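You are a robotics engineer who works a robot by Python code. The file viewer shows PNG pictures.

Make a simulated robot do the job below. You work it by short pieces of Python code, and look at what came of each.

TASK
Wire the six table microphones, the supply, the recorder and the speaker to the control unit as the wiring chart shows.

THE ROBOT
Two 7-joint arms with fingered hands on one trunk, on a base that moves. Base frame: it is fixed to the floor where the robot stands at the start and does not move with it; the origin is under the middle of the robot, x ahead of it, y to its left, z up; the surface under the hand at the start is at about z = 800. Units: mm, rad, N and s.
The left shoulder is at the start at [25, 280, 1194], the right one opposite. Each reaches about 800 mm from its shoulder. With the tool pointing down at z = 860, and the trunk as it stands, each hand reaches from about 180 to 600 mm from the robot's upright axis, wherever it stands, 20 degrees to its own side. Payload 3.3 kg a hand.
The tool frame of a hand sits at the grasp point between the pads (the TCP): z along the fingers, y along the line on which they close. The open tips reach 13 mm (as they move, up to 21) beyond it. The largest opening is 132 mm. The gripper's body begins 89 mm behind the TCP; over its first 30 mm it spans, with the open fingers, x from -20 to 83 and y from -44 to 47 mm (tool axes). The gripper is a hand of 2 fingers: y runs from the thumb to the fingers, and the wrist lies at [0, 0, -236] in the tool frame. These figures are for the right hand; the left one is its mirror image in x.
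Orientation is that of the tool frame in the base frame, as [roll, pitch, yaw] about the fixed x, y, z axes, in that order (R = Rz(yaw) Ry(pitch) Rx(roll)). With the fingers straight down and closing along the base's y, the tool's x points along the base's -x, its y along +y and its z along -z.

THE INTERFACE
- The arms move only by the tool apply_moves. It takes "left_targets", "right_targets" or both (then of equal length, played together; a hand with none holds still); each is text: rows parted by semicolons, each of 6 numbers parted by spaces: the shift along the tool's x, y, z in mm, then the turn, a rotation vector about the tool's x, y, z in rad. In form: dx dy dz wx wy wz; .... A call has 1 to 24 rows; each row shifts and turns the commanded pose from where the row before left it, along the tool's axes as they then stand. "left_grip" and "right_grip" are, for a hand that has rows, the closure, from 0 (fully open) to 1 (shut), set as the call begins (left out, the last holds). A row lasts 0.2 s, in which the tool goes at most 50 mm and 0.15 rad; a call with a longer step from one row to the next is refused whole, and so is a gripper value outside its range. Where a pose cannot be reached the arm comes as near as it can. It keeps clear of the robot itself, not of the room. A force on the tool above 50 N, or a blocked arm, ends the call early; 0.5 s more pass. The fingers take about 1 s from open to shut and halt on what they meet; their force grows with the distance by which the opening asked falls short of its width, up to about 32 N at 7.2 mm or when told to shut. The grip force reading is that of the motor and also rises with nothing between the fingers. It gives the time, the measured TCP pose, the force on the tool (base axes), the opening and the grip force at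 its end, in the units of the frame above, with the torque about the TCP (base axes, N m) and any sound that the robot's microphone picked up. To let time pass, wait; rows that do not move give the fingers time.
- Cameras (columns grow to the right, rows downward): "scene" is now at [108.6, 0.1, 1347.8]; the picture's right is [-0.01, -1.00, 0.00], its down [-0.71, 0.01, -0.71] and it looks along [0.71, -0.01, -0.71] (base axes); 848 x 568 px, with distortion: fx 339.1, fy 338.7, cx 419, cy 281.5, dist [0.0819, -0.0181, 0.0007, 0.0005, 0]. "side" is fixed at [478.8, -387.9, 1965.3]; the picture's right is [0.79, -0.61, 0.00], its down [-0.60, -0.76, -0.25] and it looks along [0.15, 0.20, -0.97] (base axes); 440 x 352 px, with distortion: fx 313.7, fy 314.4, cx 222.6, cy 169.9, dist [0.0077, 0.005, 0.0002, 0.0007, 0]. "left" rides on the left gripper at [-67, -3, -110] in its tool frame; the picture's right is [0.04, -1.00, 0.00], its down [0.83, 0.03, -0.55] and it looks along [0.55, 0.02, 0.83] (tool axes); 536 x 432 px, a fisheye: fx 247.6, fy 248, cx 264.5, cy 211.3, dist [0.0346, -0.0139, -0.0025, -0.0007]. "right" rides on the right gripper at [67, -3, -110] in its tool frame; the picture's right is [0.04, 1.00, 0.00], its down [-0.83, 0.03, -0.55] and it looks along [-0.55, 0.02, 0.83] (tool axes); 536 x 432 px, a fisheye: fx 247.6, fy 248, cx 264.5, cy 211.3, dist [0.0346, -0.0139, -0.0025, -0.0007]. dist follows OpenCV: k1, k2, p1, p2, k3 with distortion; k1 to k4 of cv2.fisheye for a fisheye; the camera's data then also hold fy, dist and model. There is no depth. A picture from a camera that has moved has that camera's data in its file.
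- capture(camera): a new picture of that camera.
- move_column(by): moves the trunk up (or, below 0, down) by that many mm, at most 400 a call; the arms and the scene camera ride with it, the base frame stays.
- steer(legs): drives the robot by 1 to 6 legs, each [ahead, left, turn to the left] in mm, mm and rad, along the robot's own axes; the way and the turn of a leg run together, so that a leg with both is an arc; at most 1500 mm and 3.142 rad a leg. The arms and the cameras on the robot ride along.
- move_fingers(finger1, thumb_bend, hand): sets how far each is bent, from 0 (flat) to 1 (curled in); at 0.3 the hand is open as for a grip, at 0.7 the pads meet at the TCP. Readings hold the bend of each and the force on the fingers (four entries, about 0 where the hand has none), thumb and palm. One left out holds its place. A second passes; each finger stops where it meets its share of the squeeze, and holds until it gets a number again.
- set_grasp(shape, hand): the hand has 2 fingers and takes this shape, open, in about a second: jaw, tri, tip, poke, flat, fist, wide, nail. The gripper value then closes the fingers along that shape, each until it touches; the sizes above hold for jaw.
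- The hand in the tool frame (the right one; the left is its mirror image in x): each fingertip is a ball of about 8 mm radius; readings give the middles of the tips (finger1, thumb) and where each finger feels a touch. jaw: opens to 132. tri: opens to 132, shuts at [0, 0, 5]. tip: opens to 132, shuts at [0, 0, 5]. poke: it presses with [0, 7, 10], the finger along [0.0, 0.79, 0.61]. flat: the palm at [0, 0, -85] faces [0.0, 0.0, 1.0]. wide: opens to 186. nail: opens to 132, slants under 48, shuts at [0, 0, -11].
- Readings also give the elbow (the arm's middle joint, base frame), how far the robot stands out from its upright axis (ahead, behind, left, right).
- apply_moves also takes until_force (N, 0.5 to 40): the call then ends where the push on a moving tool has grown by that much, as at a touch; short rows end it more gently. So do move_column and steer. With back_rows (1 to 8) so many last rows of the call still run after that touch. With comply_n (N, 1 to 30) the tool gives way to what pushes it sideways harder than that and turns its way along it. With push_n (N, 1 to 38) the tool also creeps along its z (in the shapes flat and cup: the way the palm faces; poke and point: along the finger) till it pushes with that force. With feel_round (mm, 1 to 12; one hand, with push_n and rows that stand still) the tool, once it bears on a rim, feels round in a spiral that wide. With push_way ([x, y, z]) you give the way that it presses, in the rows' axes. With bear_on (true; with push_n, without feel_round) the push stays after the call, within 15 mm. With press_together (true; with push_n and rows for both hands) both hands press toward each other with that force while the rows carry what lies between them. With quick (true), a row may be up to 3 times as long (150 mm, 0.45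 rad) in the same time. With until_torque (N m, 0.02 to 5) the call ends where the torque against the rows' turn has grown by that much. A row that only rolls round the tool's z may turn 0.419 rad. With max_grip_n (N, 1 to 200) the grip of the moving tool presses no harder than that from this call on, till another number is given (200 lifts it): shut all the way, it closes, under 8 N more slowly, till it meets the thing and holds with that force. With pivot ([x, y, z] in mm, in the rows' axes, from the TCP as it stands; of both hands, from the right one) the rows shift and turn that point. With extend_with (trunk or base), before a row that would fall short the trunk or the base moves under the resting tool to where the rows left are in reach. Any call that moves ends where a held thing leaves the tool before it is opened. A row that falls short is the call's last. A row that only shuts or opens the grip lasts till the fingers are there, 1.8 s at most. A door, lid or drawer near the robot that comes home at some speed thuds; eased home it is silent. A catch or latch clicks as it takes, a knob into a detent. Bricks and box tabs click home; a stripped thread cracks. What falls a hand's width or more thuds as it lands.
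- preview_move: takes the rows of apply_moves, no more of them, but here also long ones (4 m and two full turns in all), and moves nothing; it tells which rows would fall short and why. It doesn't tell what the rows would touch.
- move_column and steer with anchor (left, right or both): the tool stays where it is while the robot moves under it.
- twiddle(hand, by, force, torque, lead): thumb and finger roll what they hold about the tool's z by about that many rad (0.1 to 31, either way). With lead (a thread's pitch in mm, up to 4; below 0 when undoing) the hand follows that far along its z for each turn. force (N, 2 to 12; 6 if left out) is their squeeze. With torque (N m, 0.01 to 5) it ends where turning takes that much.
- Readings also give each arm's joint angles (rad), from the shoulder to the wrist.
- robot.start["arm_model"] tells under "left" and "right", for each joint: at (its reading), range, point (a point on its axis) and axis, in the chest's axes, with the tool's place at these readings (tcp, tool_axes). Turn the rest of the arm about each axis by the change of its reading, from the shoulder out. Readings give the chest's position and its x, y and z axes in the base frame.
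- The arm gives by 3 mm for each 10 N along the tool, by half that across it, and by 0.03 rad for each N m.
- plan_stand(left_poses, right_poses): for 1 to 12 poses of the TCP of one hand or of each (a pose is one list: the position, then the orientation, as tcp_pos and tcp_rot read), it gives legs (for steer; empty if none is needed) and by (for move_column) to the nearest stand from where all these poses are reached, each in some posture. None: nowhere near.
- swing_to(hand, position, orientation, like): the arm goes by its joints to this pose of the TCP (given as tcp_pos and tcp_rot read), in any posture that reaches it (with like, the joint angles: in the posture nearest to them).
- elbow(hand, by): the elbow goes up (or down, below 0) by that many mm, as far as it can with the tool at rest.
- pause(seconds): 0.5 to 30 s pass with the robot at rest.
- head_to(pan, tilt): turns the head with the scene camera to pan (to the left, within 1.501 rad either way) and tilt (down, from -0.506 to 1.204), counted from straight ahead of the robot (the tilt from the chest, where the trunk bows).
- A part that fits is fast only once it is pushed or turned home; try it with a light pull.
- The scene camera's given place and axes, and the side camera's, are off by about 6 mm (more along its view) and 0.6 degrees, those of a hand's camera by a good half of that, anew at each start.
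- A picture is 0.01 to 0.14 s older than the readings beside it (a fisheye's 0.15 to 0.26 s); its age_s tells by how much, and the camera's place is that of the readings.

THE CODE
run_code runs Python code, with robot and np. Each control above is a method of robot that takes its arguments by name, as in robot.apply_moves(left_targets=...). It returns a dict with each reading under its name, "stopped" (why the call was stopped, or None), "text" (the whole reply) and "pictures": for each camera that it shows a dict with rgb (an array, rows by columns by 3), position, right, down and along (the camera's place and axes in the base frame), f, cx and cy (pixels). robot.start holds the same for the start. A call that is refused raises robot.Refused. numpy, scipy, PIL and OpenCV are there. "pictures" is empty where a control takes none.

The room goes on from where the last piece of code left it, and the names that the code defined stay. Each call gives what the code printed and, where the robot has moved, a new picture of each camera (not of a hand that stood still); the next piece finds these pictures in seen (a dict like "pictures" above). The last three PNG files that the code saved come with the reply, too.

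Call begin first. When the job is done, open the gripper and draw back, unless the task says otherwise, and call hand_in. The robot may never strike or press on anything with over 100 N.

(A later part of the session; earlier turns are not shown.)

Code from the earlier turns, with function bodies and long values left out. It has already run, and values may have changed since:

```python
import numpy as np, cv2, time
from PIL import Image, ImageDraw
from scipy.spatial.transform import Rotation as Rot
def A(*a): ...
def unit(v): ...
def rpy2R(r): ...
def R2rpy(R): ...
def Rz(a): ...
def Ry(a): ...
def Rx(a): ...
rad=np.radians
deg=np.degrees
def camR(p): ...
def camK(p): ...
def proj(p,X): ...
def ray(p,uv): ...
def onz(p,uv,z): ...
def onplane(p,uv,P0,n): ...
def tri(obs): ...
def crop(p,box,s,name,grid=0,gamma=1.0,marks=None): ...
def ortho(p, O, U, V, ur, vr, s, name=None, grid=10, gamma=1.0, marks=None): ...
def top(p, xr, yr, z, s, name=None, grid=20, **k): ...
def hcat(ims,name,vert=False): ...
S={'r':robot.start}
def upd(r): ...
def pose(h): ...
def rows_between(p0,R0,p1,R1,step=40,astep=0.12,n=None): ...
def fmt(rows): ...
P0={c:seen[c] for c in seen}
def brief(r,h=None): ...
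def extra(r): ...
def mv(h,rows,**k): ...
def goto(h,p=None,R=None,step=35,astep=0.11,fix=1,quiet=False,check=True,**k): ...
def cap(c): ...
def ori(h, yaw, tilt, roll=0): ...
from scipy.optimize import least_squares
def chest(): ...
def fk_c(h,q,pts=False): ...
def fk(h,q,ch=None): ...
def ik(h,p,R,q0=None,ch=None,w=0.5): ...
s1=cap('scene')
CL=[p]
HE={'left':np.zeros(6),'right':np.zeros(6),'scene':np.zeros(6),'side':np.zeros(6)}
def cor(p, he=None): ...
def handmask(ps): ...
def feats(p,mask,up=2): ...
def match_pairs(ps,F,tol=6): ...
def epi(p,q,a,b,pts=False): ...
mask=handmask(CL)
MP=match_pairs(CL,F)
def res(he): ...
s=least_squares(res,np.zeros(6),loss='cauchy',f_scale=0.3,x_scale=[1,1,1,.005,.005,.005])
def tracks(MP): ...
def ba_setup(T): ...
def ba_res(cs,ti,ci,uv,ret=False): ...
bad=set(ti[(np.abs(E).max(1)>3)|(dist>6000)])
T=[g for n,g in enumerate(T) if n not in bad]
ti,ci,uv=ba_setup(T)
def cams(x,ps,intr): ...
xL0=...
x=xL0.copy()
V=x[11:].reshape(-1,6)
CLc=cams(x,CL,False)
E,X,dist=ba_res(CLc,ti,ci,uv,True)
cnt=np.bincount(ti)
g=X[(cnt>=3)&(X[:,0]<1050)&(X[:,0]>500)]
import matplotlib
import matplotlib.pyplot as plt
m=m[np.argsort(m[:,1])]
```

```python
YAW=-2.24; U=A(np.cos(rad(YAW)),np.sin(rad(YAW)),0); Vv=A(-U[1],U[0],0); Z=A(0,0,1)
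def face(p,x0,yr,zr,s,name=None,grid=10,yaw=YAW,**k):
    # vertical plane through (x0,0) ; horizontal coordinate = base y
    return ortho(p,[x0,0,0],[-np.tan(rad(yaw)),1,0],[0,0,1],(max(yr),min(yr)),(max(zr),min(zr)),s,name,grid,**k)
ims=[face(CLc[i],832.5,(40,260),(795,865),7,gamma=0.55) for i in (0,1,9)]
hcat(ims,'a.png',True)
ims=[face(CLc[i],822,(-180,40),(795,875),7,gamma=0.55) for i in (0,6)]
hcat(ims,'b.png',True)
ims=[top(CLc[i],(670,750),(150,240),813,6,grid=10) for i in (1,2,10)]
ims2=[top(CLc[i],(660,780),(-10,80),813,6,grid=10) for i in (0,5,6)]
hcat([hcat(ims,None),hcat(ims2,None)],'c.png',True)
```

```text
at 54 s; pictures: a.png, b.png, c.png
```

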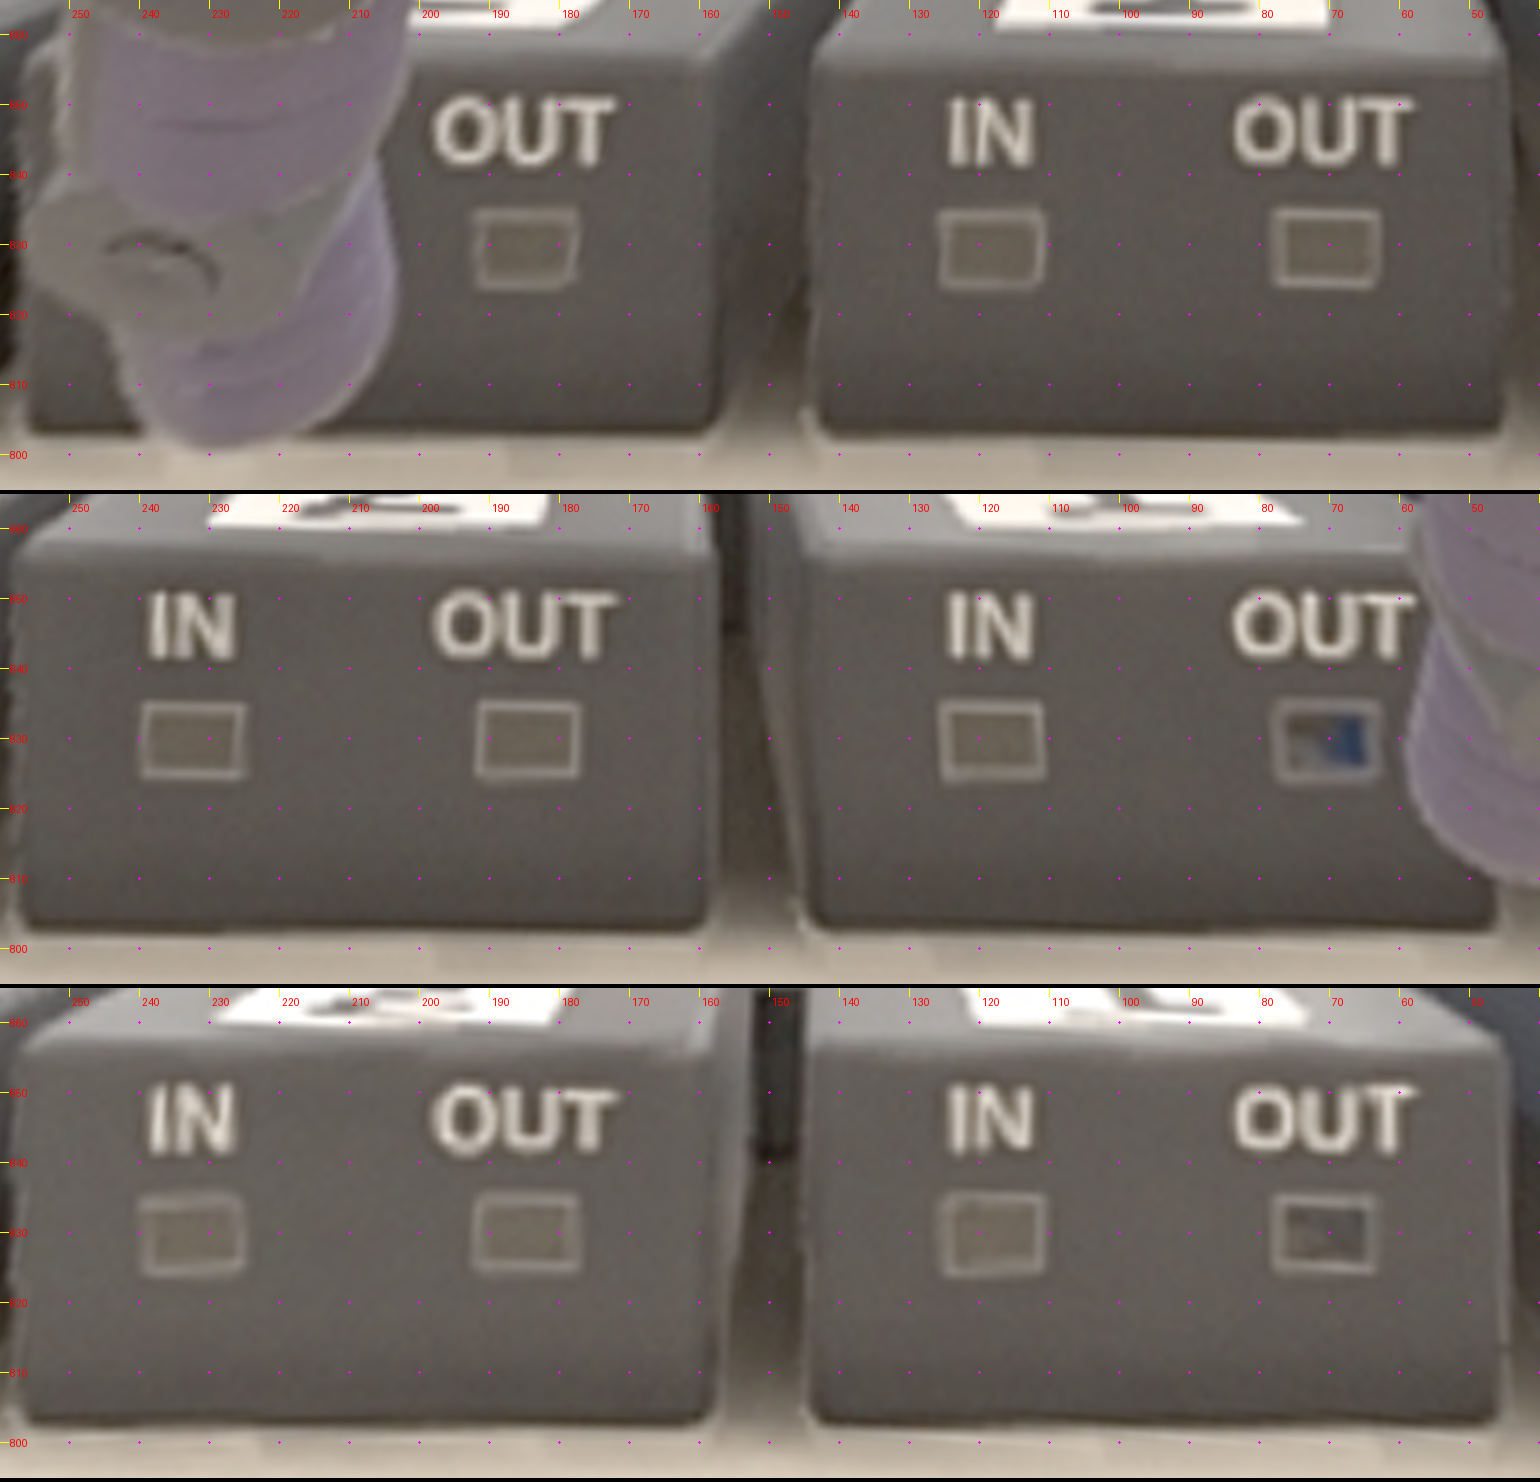

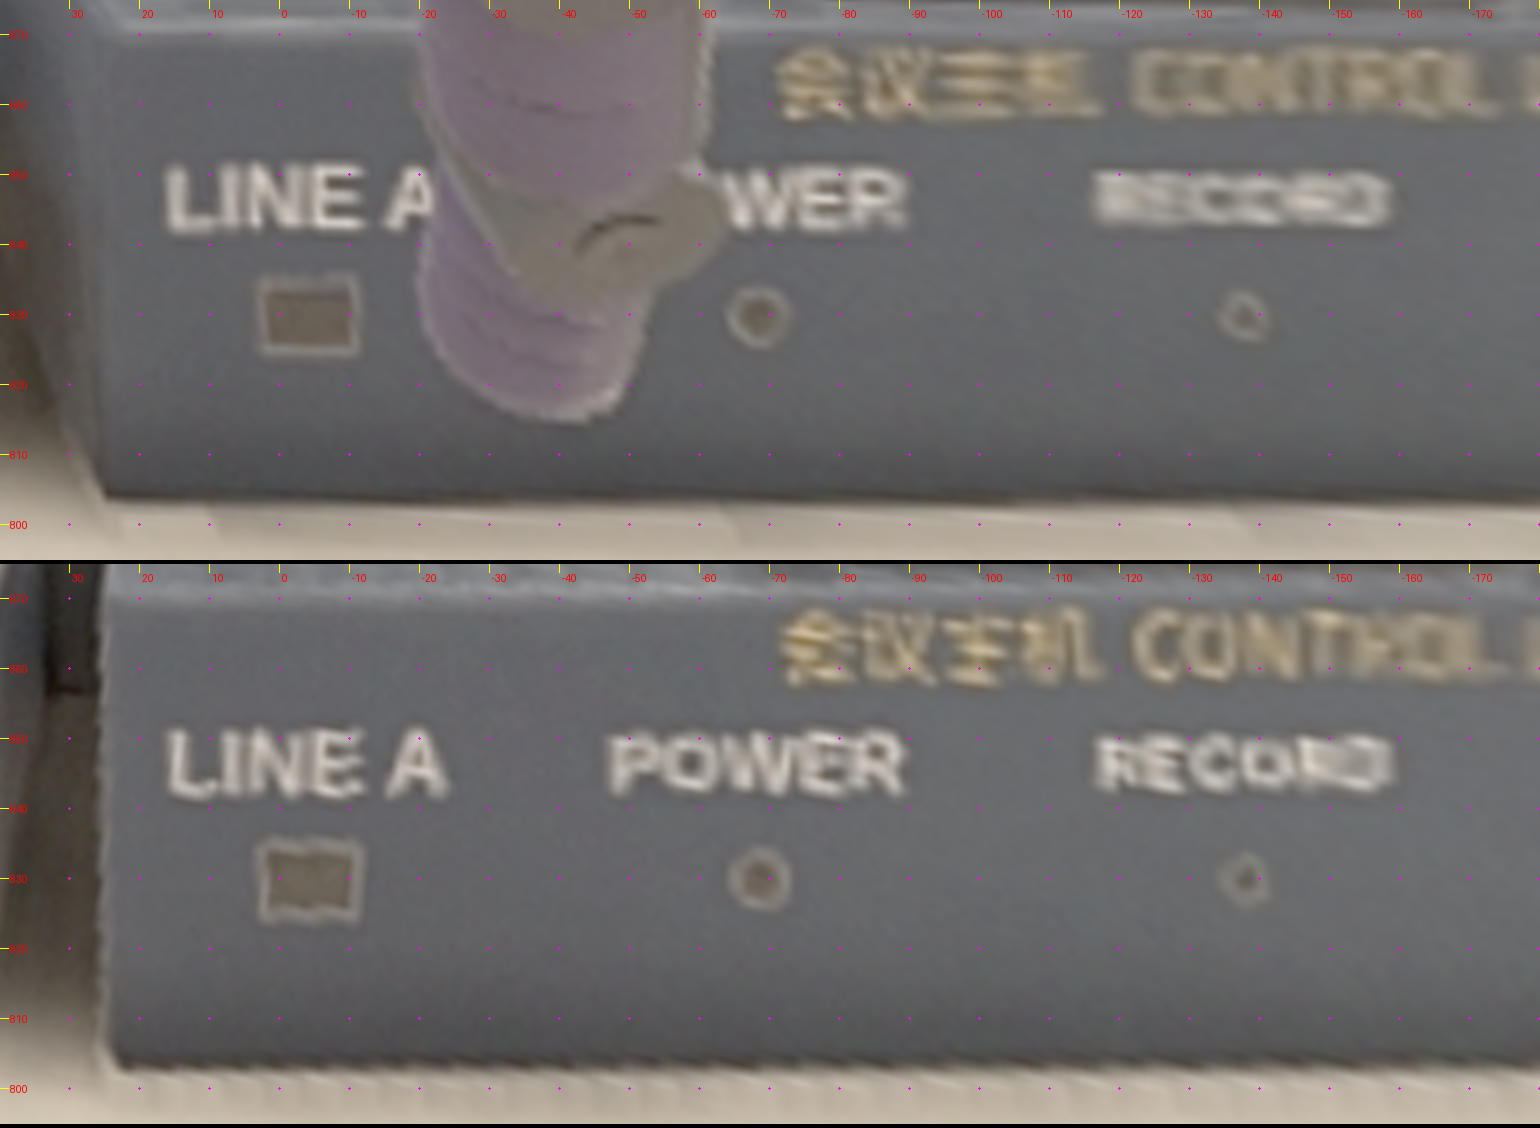

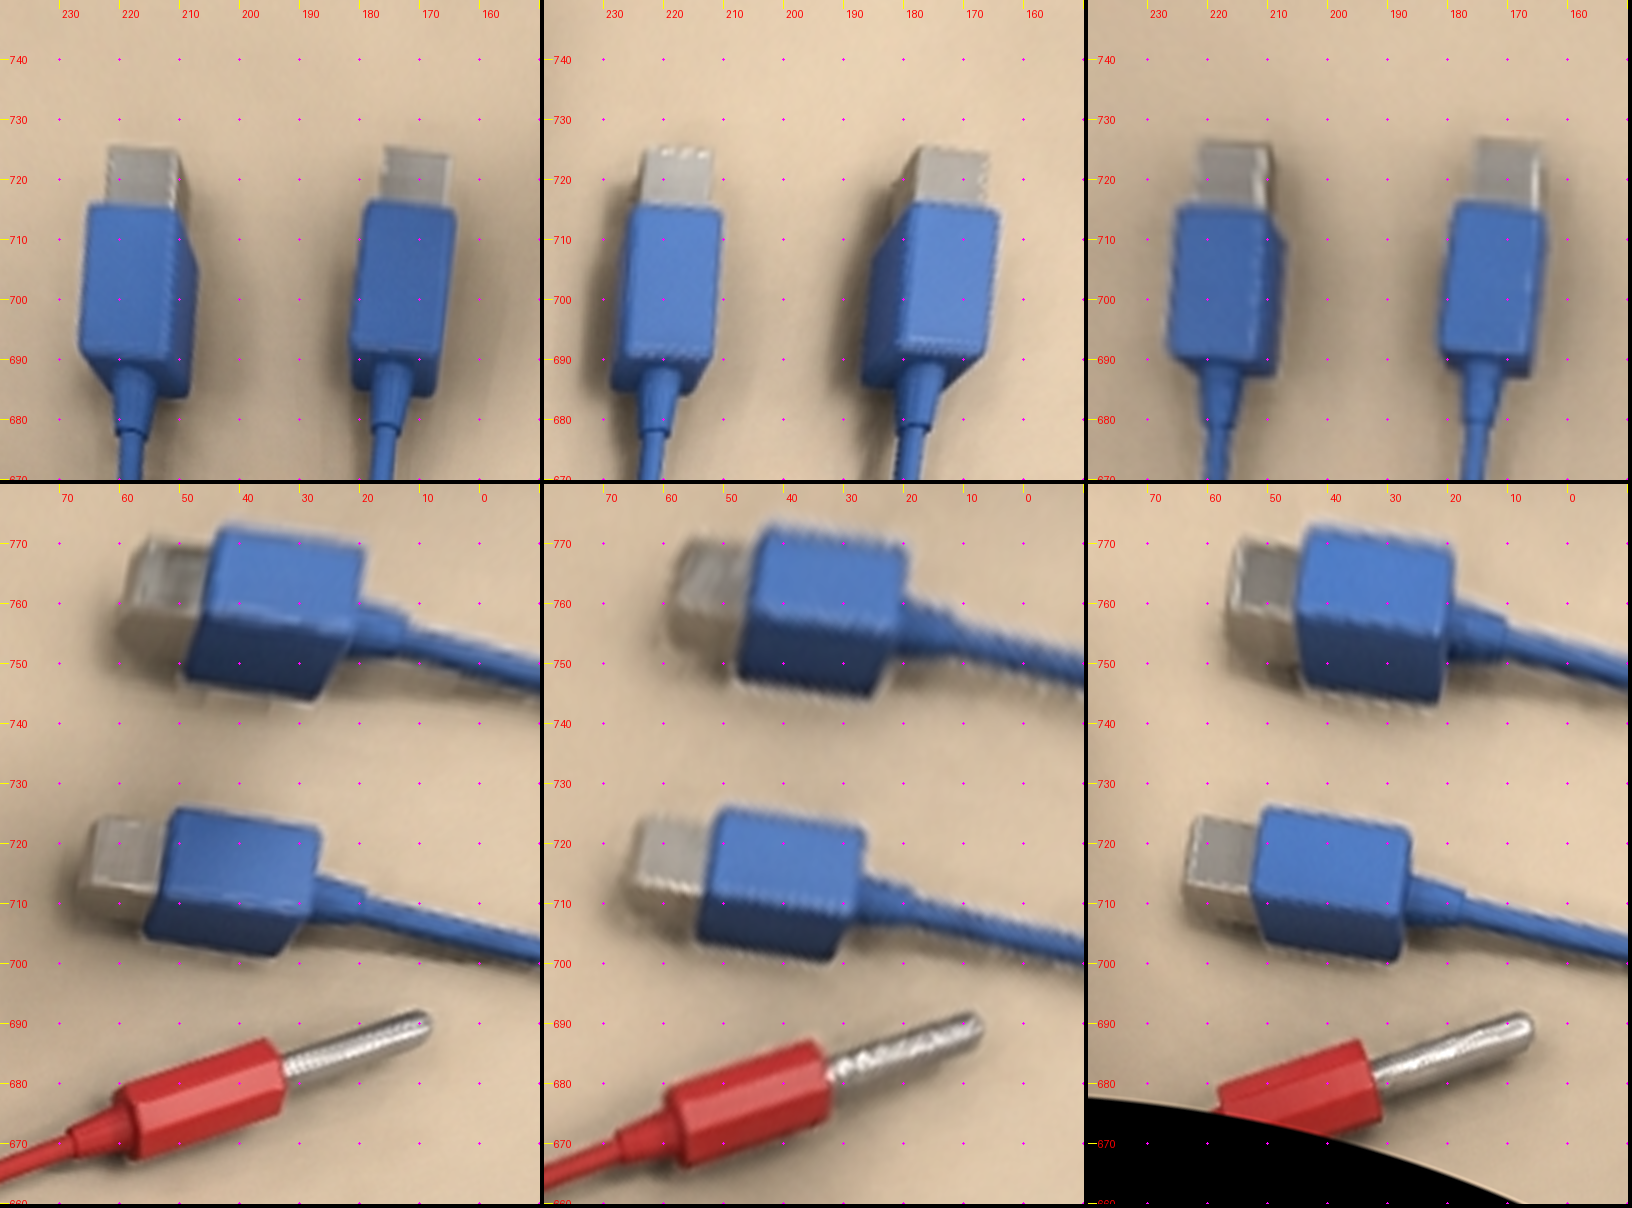

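```python
lib5=r'''
MICS={1:(835.9,94.4,-2.24),2:(840.4,208.5,-2.24),3:(844.9,322.5,-2.24),4:(817.5,-372,-2.24),5:(660,-516,-1.5),6:(468,-418,-9)}
def neck(m):
    x,y,a=MICS[m]; u=A(np.cos(rad(a)),np.sin(rad(a)),0); o=A(x,y,0)
    k=[o+u*95+A(0,0,856),o+u*100+A(0,0,985),o+u*160+A(0,0,1100)]
    return np.vstack([np.linspace(k[0],k[1],8),np.linspace(k[1],k[2],8)])
def obst():
    O={'neck%d'%m:neck(m) for m in MICS}
    O['chart']=np.array([[965+0.039*(y+140),y,z] for y in np.linspace(-365,70,16) for z in np.linspace(990,1240,8)])
    O['speaker']=np.array([[x+0.039*(y+140),y,z] for x in (828,880,935) for y in (-195,-240,-285) for z in (900,940,975)])
    O['mailer']=np.array([[835+0.039*(y-410)+0.3*(z-800),y,z] for y in np.linspace(415,800,12) for z in np.linspace(810,1080,8)])
    return O
def segd(P,a,b):
    t=np.clip((P-a)@(b-a)/max((b-a)@(b-a),1e-9),0,1); return np.linalg.norm(P-a-t[:,None]*(b-a),axis=1).min()
def caps(h,q,ch=None,opening=None):
    p,R,P=fk(h,q,ch); sx=1 if h=='right' else -1
    op=S['r'][h+'_opening'] if opening is None else opening
    T=lambda x,y,z:p+R@A(sx*x,y,z)
    return [('upper',P[1],P[3],65),('elbow',P[3],P[3],80),('fore',P[3],P[4],58),('wrist',P[4],P[5],62),('wrist2',P[5],P[6],52),('hand',P[6],T(0,0,-135),45),('palm',T(0,-25,-108),T(0,25,-108),24),('cam',T(30,0,-130),T(68,0,-118),22),
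            ('f1',T(0,30,-85),T(0,op/2+8,5),13),('f2',T(0,-30,-85),T(0,-op/2-8,5),13)]
def clear(h,q=None,ch=None,n=3,opening=None):
    q=S['r'][h+'_joint angles'] if q is None else q
    C=caps(h,q,ch,opening); out=[]
    for k,P in obst().items():
        out.append(min((round(segd(P,a,b)-r),nm,k) for nm,a,b,r in C))
    o='left' if h=='right' else 'right'
    C2=caps(o,S['r'][o+'_joint angles'])
    out.append(min((round(segd(np.linspace(a2,b2,6),a,b)-r-r2),nm,'other '+nm2) for nm,a,b,r in C for nm2,a2,b2,r2 in C2))
    return sorted(out)[:n]
def pathclear(h,p,R,n=6,q=None,start=None):
    p0,R0=start or pose(h); q=np.array(S['r'][h+'_joint angles']) if q is None else q; worst=[]
    rv=Rot.from_matrix(R0.T@R).as_rotvec()
    for t in np.linspace(0,1,n+1)[1:]:
        q,e=ik(h,p0+(p-p0)*t,R0@Rot.from_rotvec(rv*t).as_matrix(),q); worst.append(clear(h,q)[0]+(round(t,2),))
    return min(worst),q,e
def safe(h,p,R,margin=15,**k):
    p=np.array(p,float); w,q,e=pathclear(h,p,R)
    if w[0]<margin: print('TOO CLOSE',w); raise RuntimeError('too close')
    return goto(h,p,R,**k)
def look(c,wait=0.5):
    if wait: upd(robot.pause(seconds=wait))
    return cor(cap(c))
'''
open('lib5.py','w').write(lib5); exec(lib5)
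print(clear('right'),clear('left'))
r=safe('left',(600,250,950),ori('left',0,10))
CR=[]; CS=[]
poses=[((600,-200,980),(0,10,0)),((700,-150,1000),(10,10,0)),((720,-120,930),(20,30,0)),((720,-200,880),(10,35,0)),((680,-120,920),(50,15,0)),((650,-200,930),(-30,15,0)),((680,-180,930),(10,25,-20))]
for P,o in poses:
    print(P,o,pathclear('right',A(*P),ori('right',*o)))
```

```text
[(114, 'f2', 'neck6'), (290, 'f2', 'speaker'), (290, 'wrist', 'other wrist')] [(208, 'hand', 'neck1'), (211, 'hand', 'neck2'), (227, 'wrist', 'chart')]
t=56.0 stop=None
 left p=[602.0, 250.7, 949.8] rpy=[3.139, -0.173, -0.003] F=[-0.7, 0.2, 0.4] M=[0.02, 0.02, 0.01] open=131.9 gf=0.1 q=[2.452, 0.777, -2.11, 2.11, -1.288, 0.356, 1.25]
(600, -200, 980) (0, 10, 0) ((117, 'f2', 'neck6', np.float64(0.17)), array([ 2.42,  0.28, -1.93,  1.94, -1.19,  0.49,  1.66]), np.float64(9.30721532012312e-05))
(700, -150, 1000) (10, 10, 0) ((101, 'f2', 'speaker', np.float64(1.0)), array([ 2.37, -0.04, -2.16,  1.27, -1.12,  0.73,  1.15]), np.float64(0.0006803317132086416))
(720, -120, 930) (20, 30, 0) ((67, 'f2', 'speaker', np.float64(1.0)), array([ 2.21,  0.13, -2.06,  1.72, -0.92,  0.01,  1.28]), np.float64(0.00024625777288171934))
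(720, -200, 880) (10, 35, 0) ((78, 'f2', 'speaker', np.float64(1.0)), array([ 2.11,  0.31, -2.13,  1.95, -0.94, -0.32,  1.42]), np.float64(0.000379544548713306))
(680, -120, 920) (50, 15, 0) ((81, 'f2', 'speaker', np.float64(1.0)), array([ 2.21,  0.11, -2.11,  1.57, -0.87,  0.43,  0.69]), np.float64(0.0004248899086732246))
(650, -200, 930) (-30, 15, 0) ((115, 'f2', 'neck6', np.float64(0.17)), array([ 2.27,  0.1 , -2.02,  1.74, -1.24,  0.35,  2.09]), np.float64(0.00019220982355184853))
(680, -180, 930) (10, 25, -20) ((116, 'f2', 'neck6', np.float64(0.17)), array([ 2.33, -0.11, -2.12,  1.77, -1.21,  0.15,  1.52]), np.float64(0.00022189580731577876))
at 56 s; pictures: scene, left, side
```

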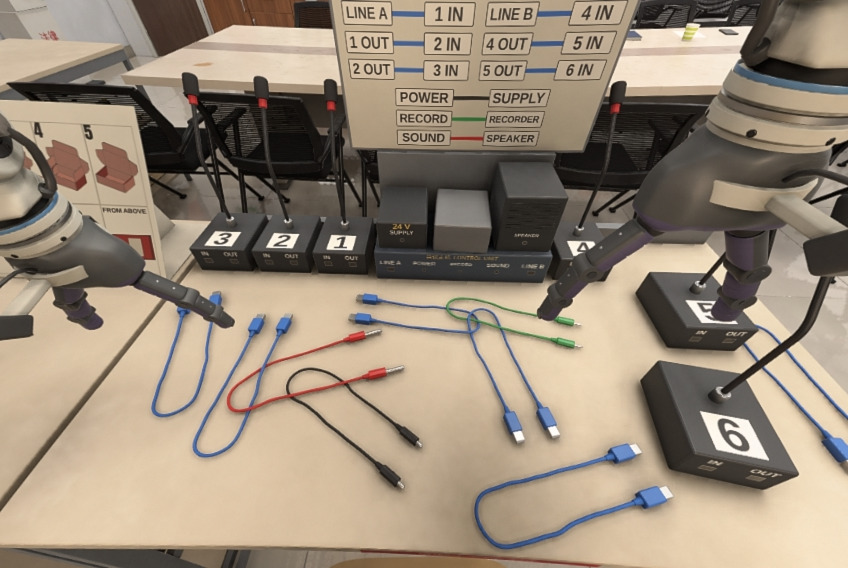

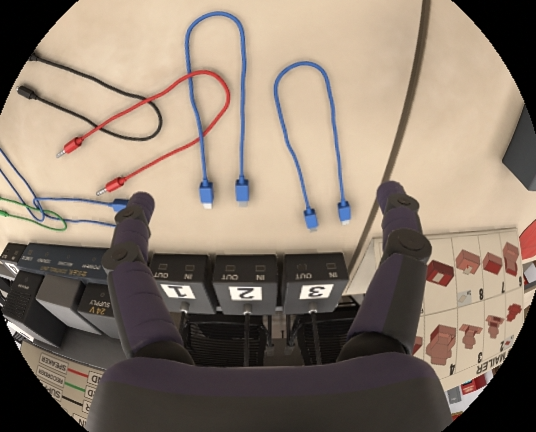

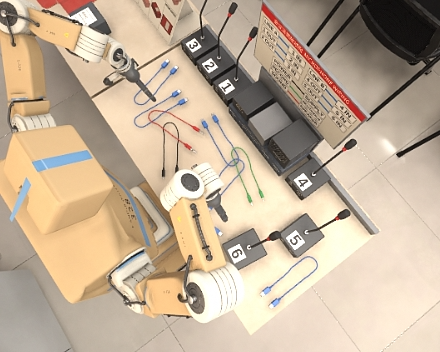

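```python
poses+=[((740,-250,880),(0,30,0)),((680,-150,920),(0,25,20)),((770,-135,1020),(0,0,0)),((600,-200,980),(0,10,0))]
for P,o in poses:
    try:
        r=safe('right',A(*P),ori('right',*o),margin=40,quiet=True,fix=0)
        r=upd(robot.pause(seconds=0.7))
        CR.append(cap('right')); print(P,o,r['right_tcp_pos'],r['stopped'],r['right_contact_force'],clear('right',n=2))
    except RuntimeError as e: print('skip',P)
ims=[Image.fromarray(c['rgb']) for c in CR]
hcat([hcat(ims[i:i+3],None) for i in range(0,len(ims),3)],'a.png',True)
```

```text
(600, -200, 980) (0, 10, 0) [600.1, -202.6, 981.1] None [0.0, 0.1, -1.0] [(147, 'f2', 'neck6'), (215, 'f2', 'speaker')]
(700, -150, 1000) (10, 10, 0) [699.4, -146.1, 998.4] None [0.1, -0.3, 0.0] [(106, 'f2', 'speaker'), (207, 'elbow', 'neck6')]
(720, -120, 930) (20, 30, 0) [719.5, -122.3, 930.6] None [1.0, 0.7, 1.2] [(71, 'f2', 'speaker'), (154, 'elbow', 'neck6')]
(720, -200, 880) (10, 35, 0) [719.1, -201.8, 882.3] None [-0.9, -0.2, 1.0] [(81, 'f2', 'speaker'), (110, 'elbow', 'neck6')]
(680, -120, 920) (50, 15, 0) [682.6, -119.0, 918.7] None [0.4, -0.1, -0.3] [(84, 'f2', 'speaker'), (146, 'elbow', 'neck6')]
(650, -200, 930) (-30, 15, 0) [649.2, -200.5, 931.1] None [0.6, -0.6, 0.2] [(141, 'f1', 'speaker'), (160, 'f2', 'neck6')]
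(680, -180, 930) (10, 25, -20) [680.8, -179.9, 930.1] None [0.5, 0.4, -0.6] [(120, 'f2', 'speaker'), (210, 'f2', 'neck6')]
(740, -250, 880) (0, 30, 0) [740.1, -249.9, 879.6] None [0.6, -0.5, 0.6] [(79, 'f1', 'speaker'), (99, 'elbow', 'neck6')]
(680, -150, 920) (0, 25, 20) [677.1, -151.2, 919.3] None [-0.1, 0.0, 0.3] [(110, 'elbow', 'neck6'), (137, 'f2', 'speaker')]
PREVIEW: right hand would fall short: row 5, 6 (row 5: the arm would meet the robot's body; short by 15.0 mm and 0.052 rad; no clear posture reaches the last pose from here; it does with the base 100.0 mm ahead and 0.0 to the left; it does with the tool turned by [0.192, -0.192, 0.0] rad about the base axes; with extend_with the robot looks for a place from which the rows are in reach)
right fingertips at the last pose, as now bent (base frame): [[773.0, -60.0, 1015.0], [773.0, -208.0, 1015.0]]
skip (770, -135, 1020)
(600, -200, 980) (0, 10, 0) [603.0, -197.2, 979.6] None [-1.3, -0.2, -1.0] [(153, 'f2', 'neck6'), (210, 'f2', 'speaker')]
at 80 s; pictures: scene, right, side, a.png
```

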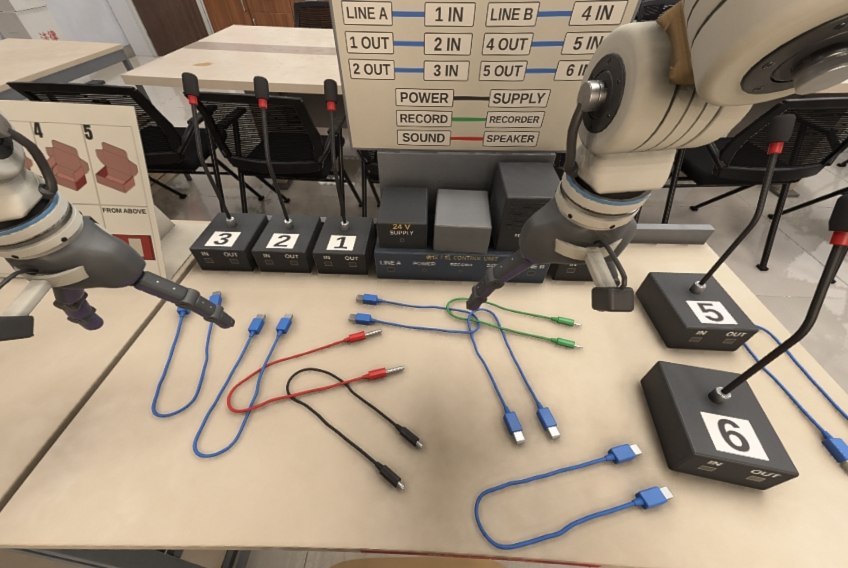

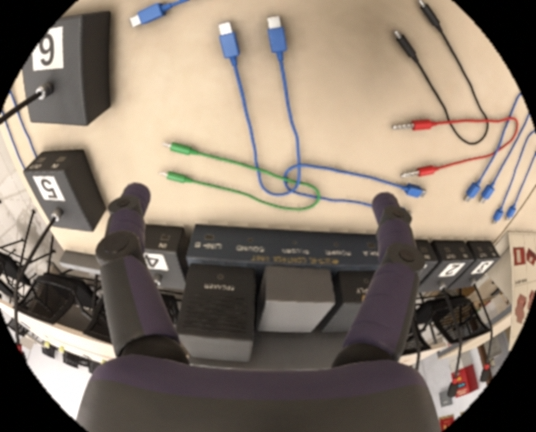

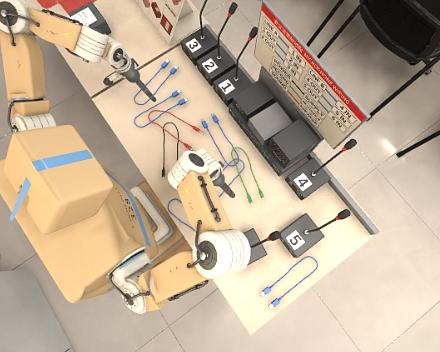

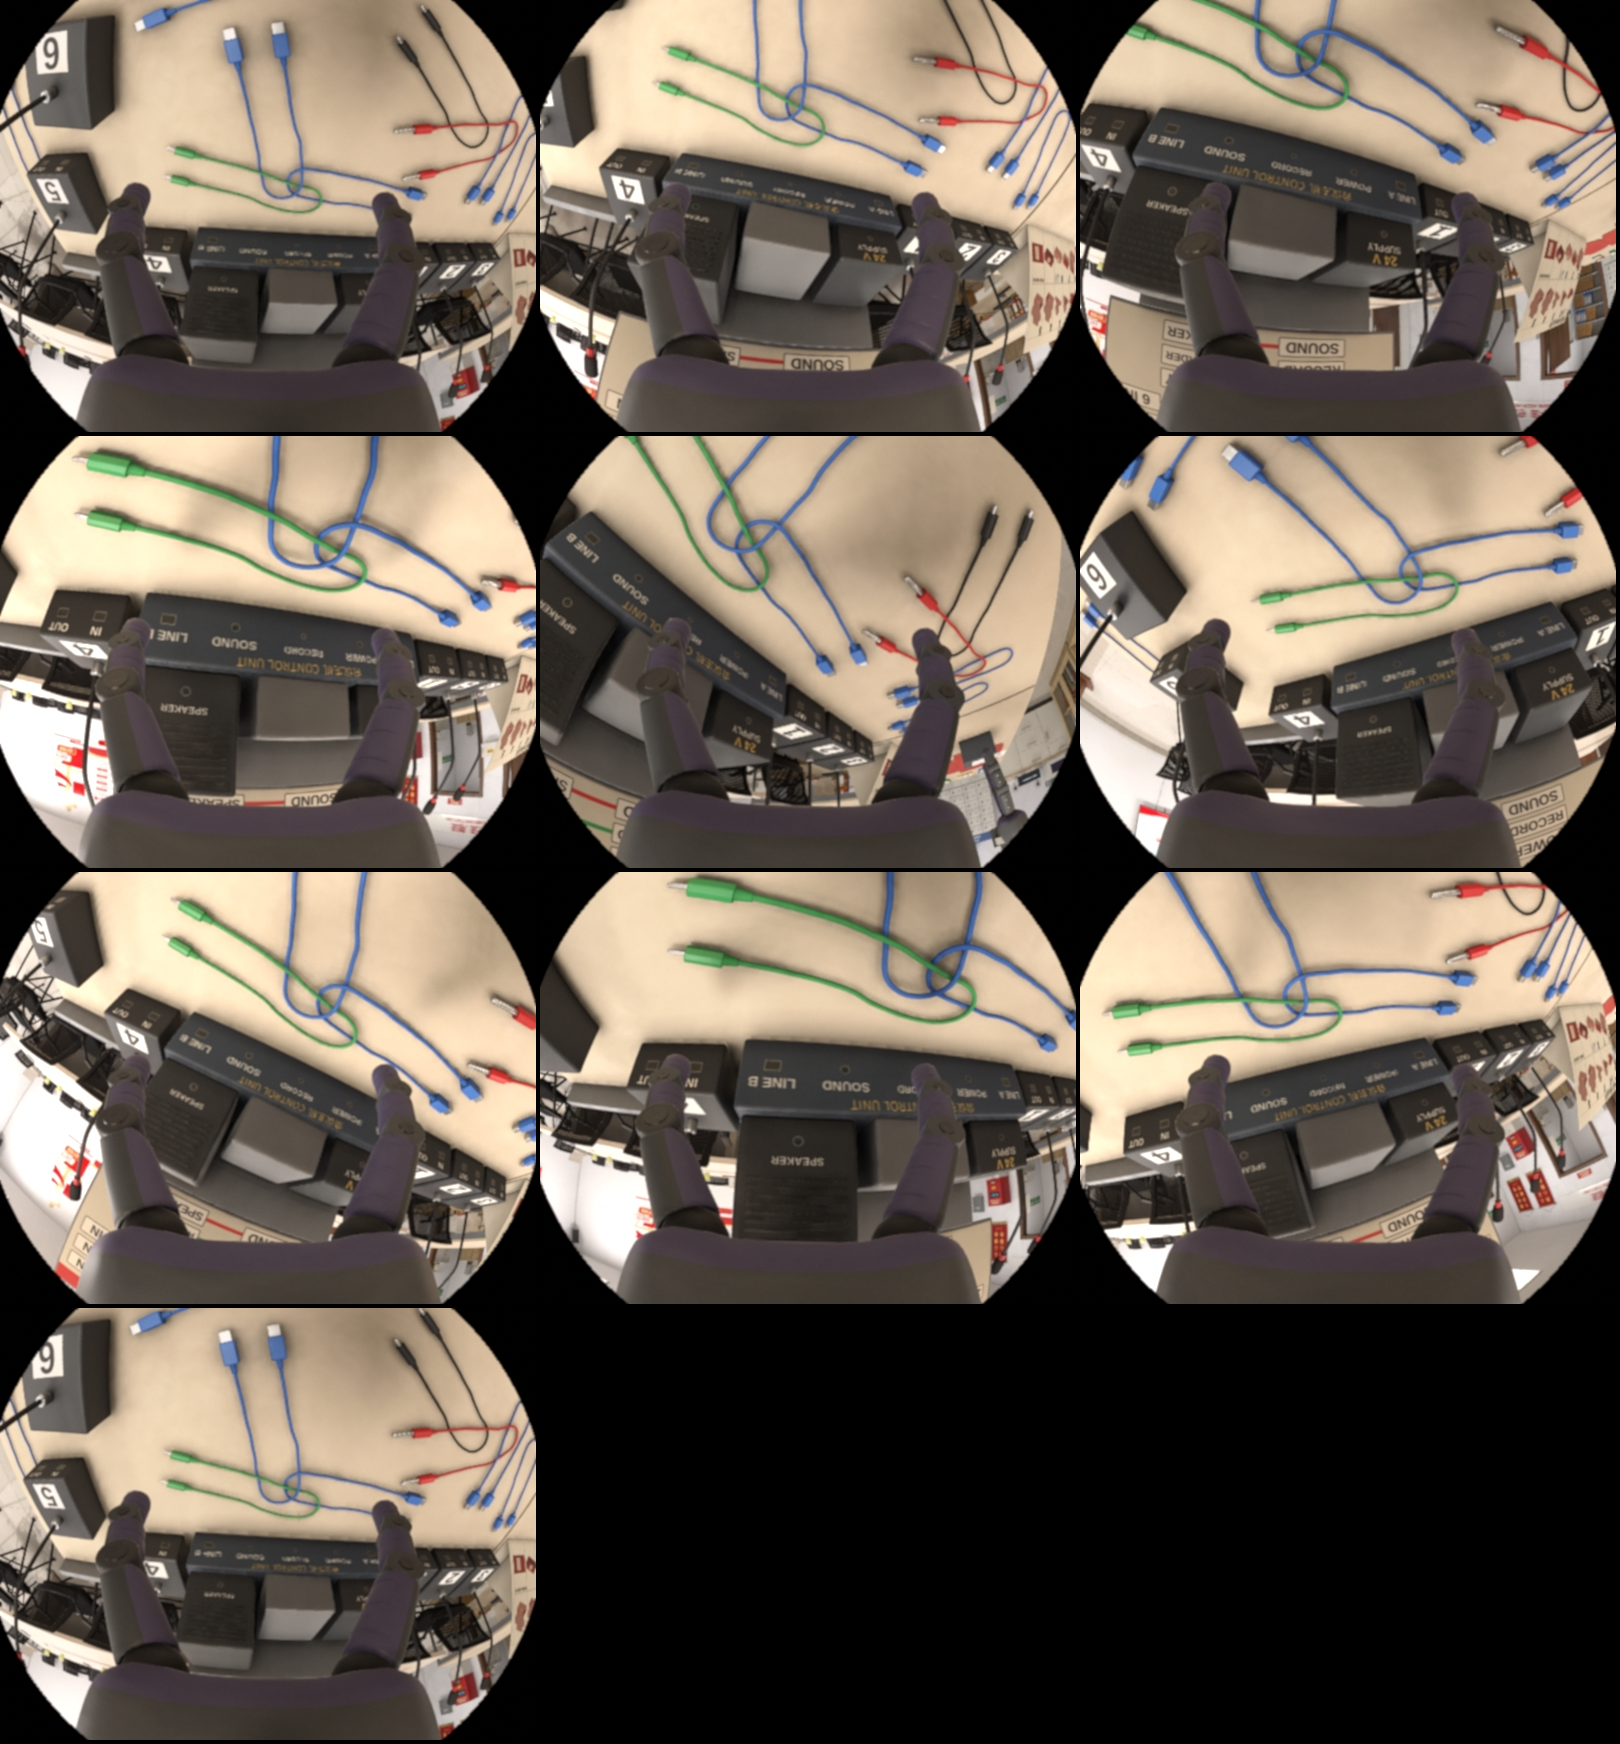

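```python
sc2=dict(seen['scene']); sc2['cam']='scene'
sA=dict(P0['scene']); sA['cam']='scene'
ALL=CL+CR+[sc2,s1,sA]
mL=mask; mR=handmask(CR); mS=np.ones((568,848),np.uint8)
F=[feats(c,{'left':mL,'right':mR,'scene':mS}[c['cam']]) for c in ALL]
MP=match_pairs([cor(c) for c in ALL],F,tol=7)
T=tracks(MP); ti,ci,uv=ba_setup(T)
E,X,dist=ba_res([cor(c) for c in ALL],ti,ci,uv,True)
bad=set(ti[(np.abs(E).max(1)>6)|(dist>6000)|(dist<60)]); T=[g for n,g in enumerate(T) if n not in bad]; ti,ci,uv=ba_setup(T); print(len(T),len(ti),np.bincount(ci))
IDX={'left':0,'right':1,'scene':2}
def cams2(x,ps): return [cor(c,x[6*IDX[c['cam']]:][:6]+x[18+6*i:24+6*i]) for i,c in enumerate(ps)]
sv=np.tile([.6,.6,.6,.0015,.0015,.0015],(len(ALL),1)); sv[0]*=5; sv[-2:]*=4
sig=np.r_[[4,4,4,.01,.01,.01]*2,[8,8,8,.015,.015,.015],sv.ravel()]
def f(z):
    e=ba_res(cams2(z*sig,ALL),ti,ci,uv)/fs
    return np.r_[np.sign(e)*np.sqrt(2*np.log1p(e*e/2)),z]
z=np.r_[HE['left'],np.zeros(12+6*len(ALL))]/sig
t0=time.time()
for fs in (1.0,0.25):
    s2=least_squares(f,z,max_nfev=7); z=s2.x
    x=z*sig; print(time.time()-t0,np.median(abs(ba_res(cams2(x,ALL),ti,ci,uv))))
for k,i in IDX.items(): HE[k]=x[6*i:6*i+6]; print(k,HE[k][:3],deg(HE[k][3:]))
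v=x[18:].reshape(-1,6).copy(); v[:,3:]*=1000; print(v)
AC=cams2(x,ALL)
```

```text
3087 7908 [372 465 218 204 137 439 276 526 223 514 249 347 172 287 179 136 179 257 150 283 347 688 710 550]
28.901387691497803 0.10222365479127404
57.58763241767883 0.0931205280981402
left [ 0.16 -0.42 -4.49] [0.1  0.15 0.3 ]
right [ 1.88 -0.38 -3.9 ] [ 0.03  0.01 -0.02]
scene [-1.29 -5.78 -9.23] [ 0.14  0.03 -0.35]
[[ -2.98  -1.17   0.82  -2.27   4.55 -10.39]
 [  0.31   0.65   0.22  -0.2   -0.65  -0.08]
 [  0.61   0.18   0.22  -0.28   0.71   0.62]
 [  0.56  -0.34  -0.28   0.22  -0.92  -1.03]
 [ -0.94   0.56  -0.41  -0.13  -2.7    1.54]
 [ -0.51   0.07   0.4    0.1    2.06   0.19]
 [ -0.28   0.65   0.62  -1.93  -0.28  -0.81]
 [ -0.87  -0.02   0.56   2.31  -1.29  -0.13]
 [  0.56  -1.71  -0.93  -0.42   0.54  -1.36]
 [  0.43  -0.41  -0.81   0.12   0.84   1.33]
 [  0.31   0.37   0.27   0.08   1.14  -0.12]
 [  0.26  -0.1    0.22   1.68   0.18  -1.31]
 [  0.07   1.15   0.     0.98  -0.17   1.28]
 [ -0.14   0.01  -1.04  -0.3   -1.27  -0.83]
 [ -0.77   0.37  -1.04   1.02  -1.59   0.69]
 [ -1.07  -0.26   0.61  -0.     0.33   1.17]
 [ -0.26   0.13  -0.5   -1.99   0.89   0.1 ]
 [  0.24   0.78   0.67  -0.14  -0.36  -1.19]
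 [  0.32  -0.51   0.26  -0.75   0.45   1.19]
 [  0.38  -1.41   0.37  -1.14  -0.65   0.57]
 [  0.73  -0.32   0.08   0.49  -0.29   0.66]
 [  0.01  -0.06  -0.06  -0.09  -0.04  -0.03]
 [ -0.22   0.09   0.28   0.23   0.41   0.18]
 [ -0.02   0.33  -0.09   0.47   0.28   0.16]]
at 80 s; pictures: none, as the robot has not moved
```

```python
E,X,dist=ba_res(AC,ti,ci,uv,True); cnt=np.bincount(ti)
g=X[(cnt>=3)&(X[:,0]<1050)&(X[:,0]>400)]; g=np.c_[g,g[:,0]-0.039*g[:,1]]
for nm,m in [('ctl',(g[:,1]<25)&(g[:,1]>-300)&(g[:,2]>822)&(g[:,2]<868)&(g[:,3]>810)&(g[:,3]<835)),('m1-3',(g[:,1]<370)&(g[:,1]>50)&(g[:,2]>822)&(g[:,2]<853)&(g[:,3]>820)&(g[:,3]<840)),('m4',(g[:,1]<-325)&(g[:,1]>-420)&(g[:,2]>822)&(g[:,2]<853)&(g[:,3]>820)&(g[:,3]<840)),('sup',(g[:,1]<20)&(g[:,1]>-70)&(g[:,2]>885)&(g[:,2]<930)&(g[:,3]>820)&(g[:,3]<860)),('spk',(g[:,1]<-200)&(g[:,1]>-290)&(g[:,2]>885)&(g[:,2]<960)&(g[:,3]>820)&(g[:,3]<860))]:
    print(nm,m.sum(),np.median(g[m,3]),np.std(g[m,3]),np.polyfit(g[m,1],g[m,3],1)*A(1000,1))
R_=AC[11:21]
hcat([face(R_[i],822,(-320,40),(795,1000),4.4,gamma=0.55,grid=20) for i in (2,)]+[face(R_[7],822,(-430,-100),(795,920),4.8,gamma=0.55,grid=10)],'a.png',True)
hcat([top(c,(800,1000),(-320,40),935,4,gamma=0.6,grid=20) for c in (AC[21],R_[1])],'b.png',True)
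```

```text
ctl 136 823.2392373919988 1.4803643932303832 [ -4.68 822.64]
m1-3 53 833.4630864913786 2.2582902308967303 [  3.97 832.72]
m4 10 832.7909765163388 2.041691906069519 [-38.72 818.66]
sup 52 833.4249089589762 1.24332045554341 [-20.03 832.81]
spk 10 833.3738084041922 1.031555620540481 [-95.82 808.7 ]
at 80 s; pictures: a.png, b.png
```

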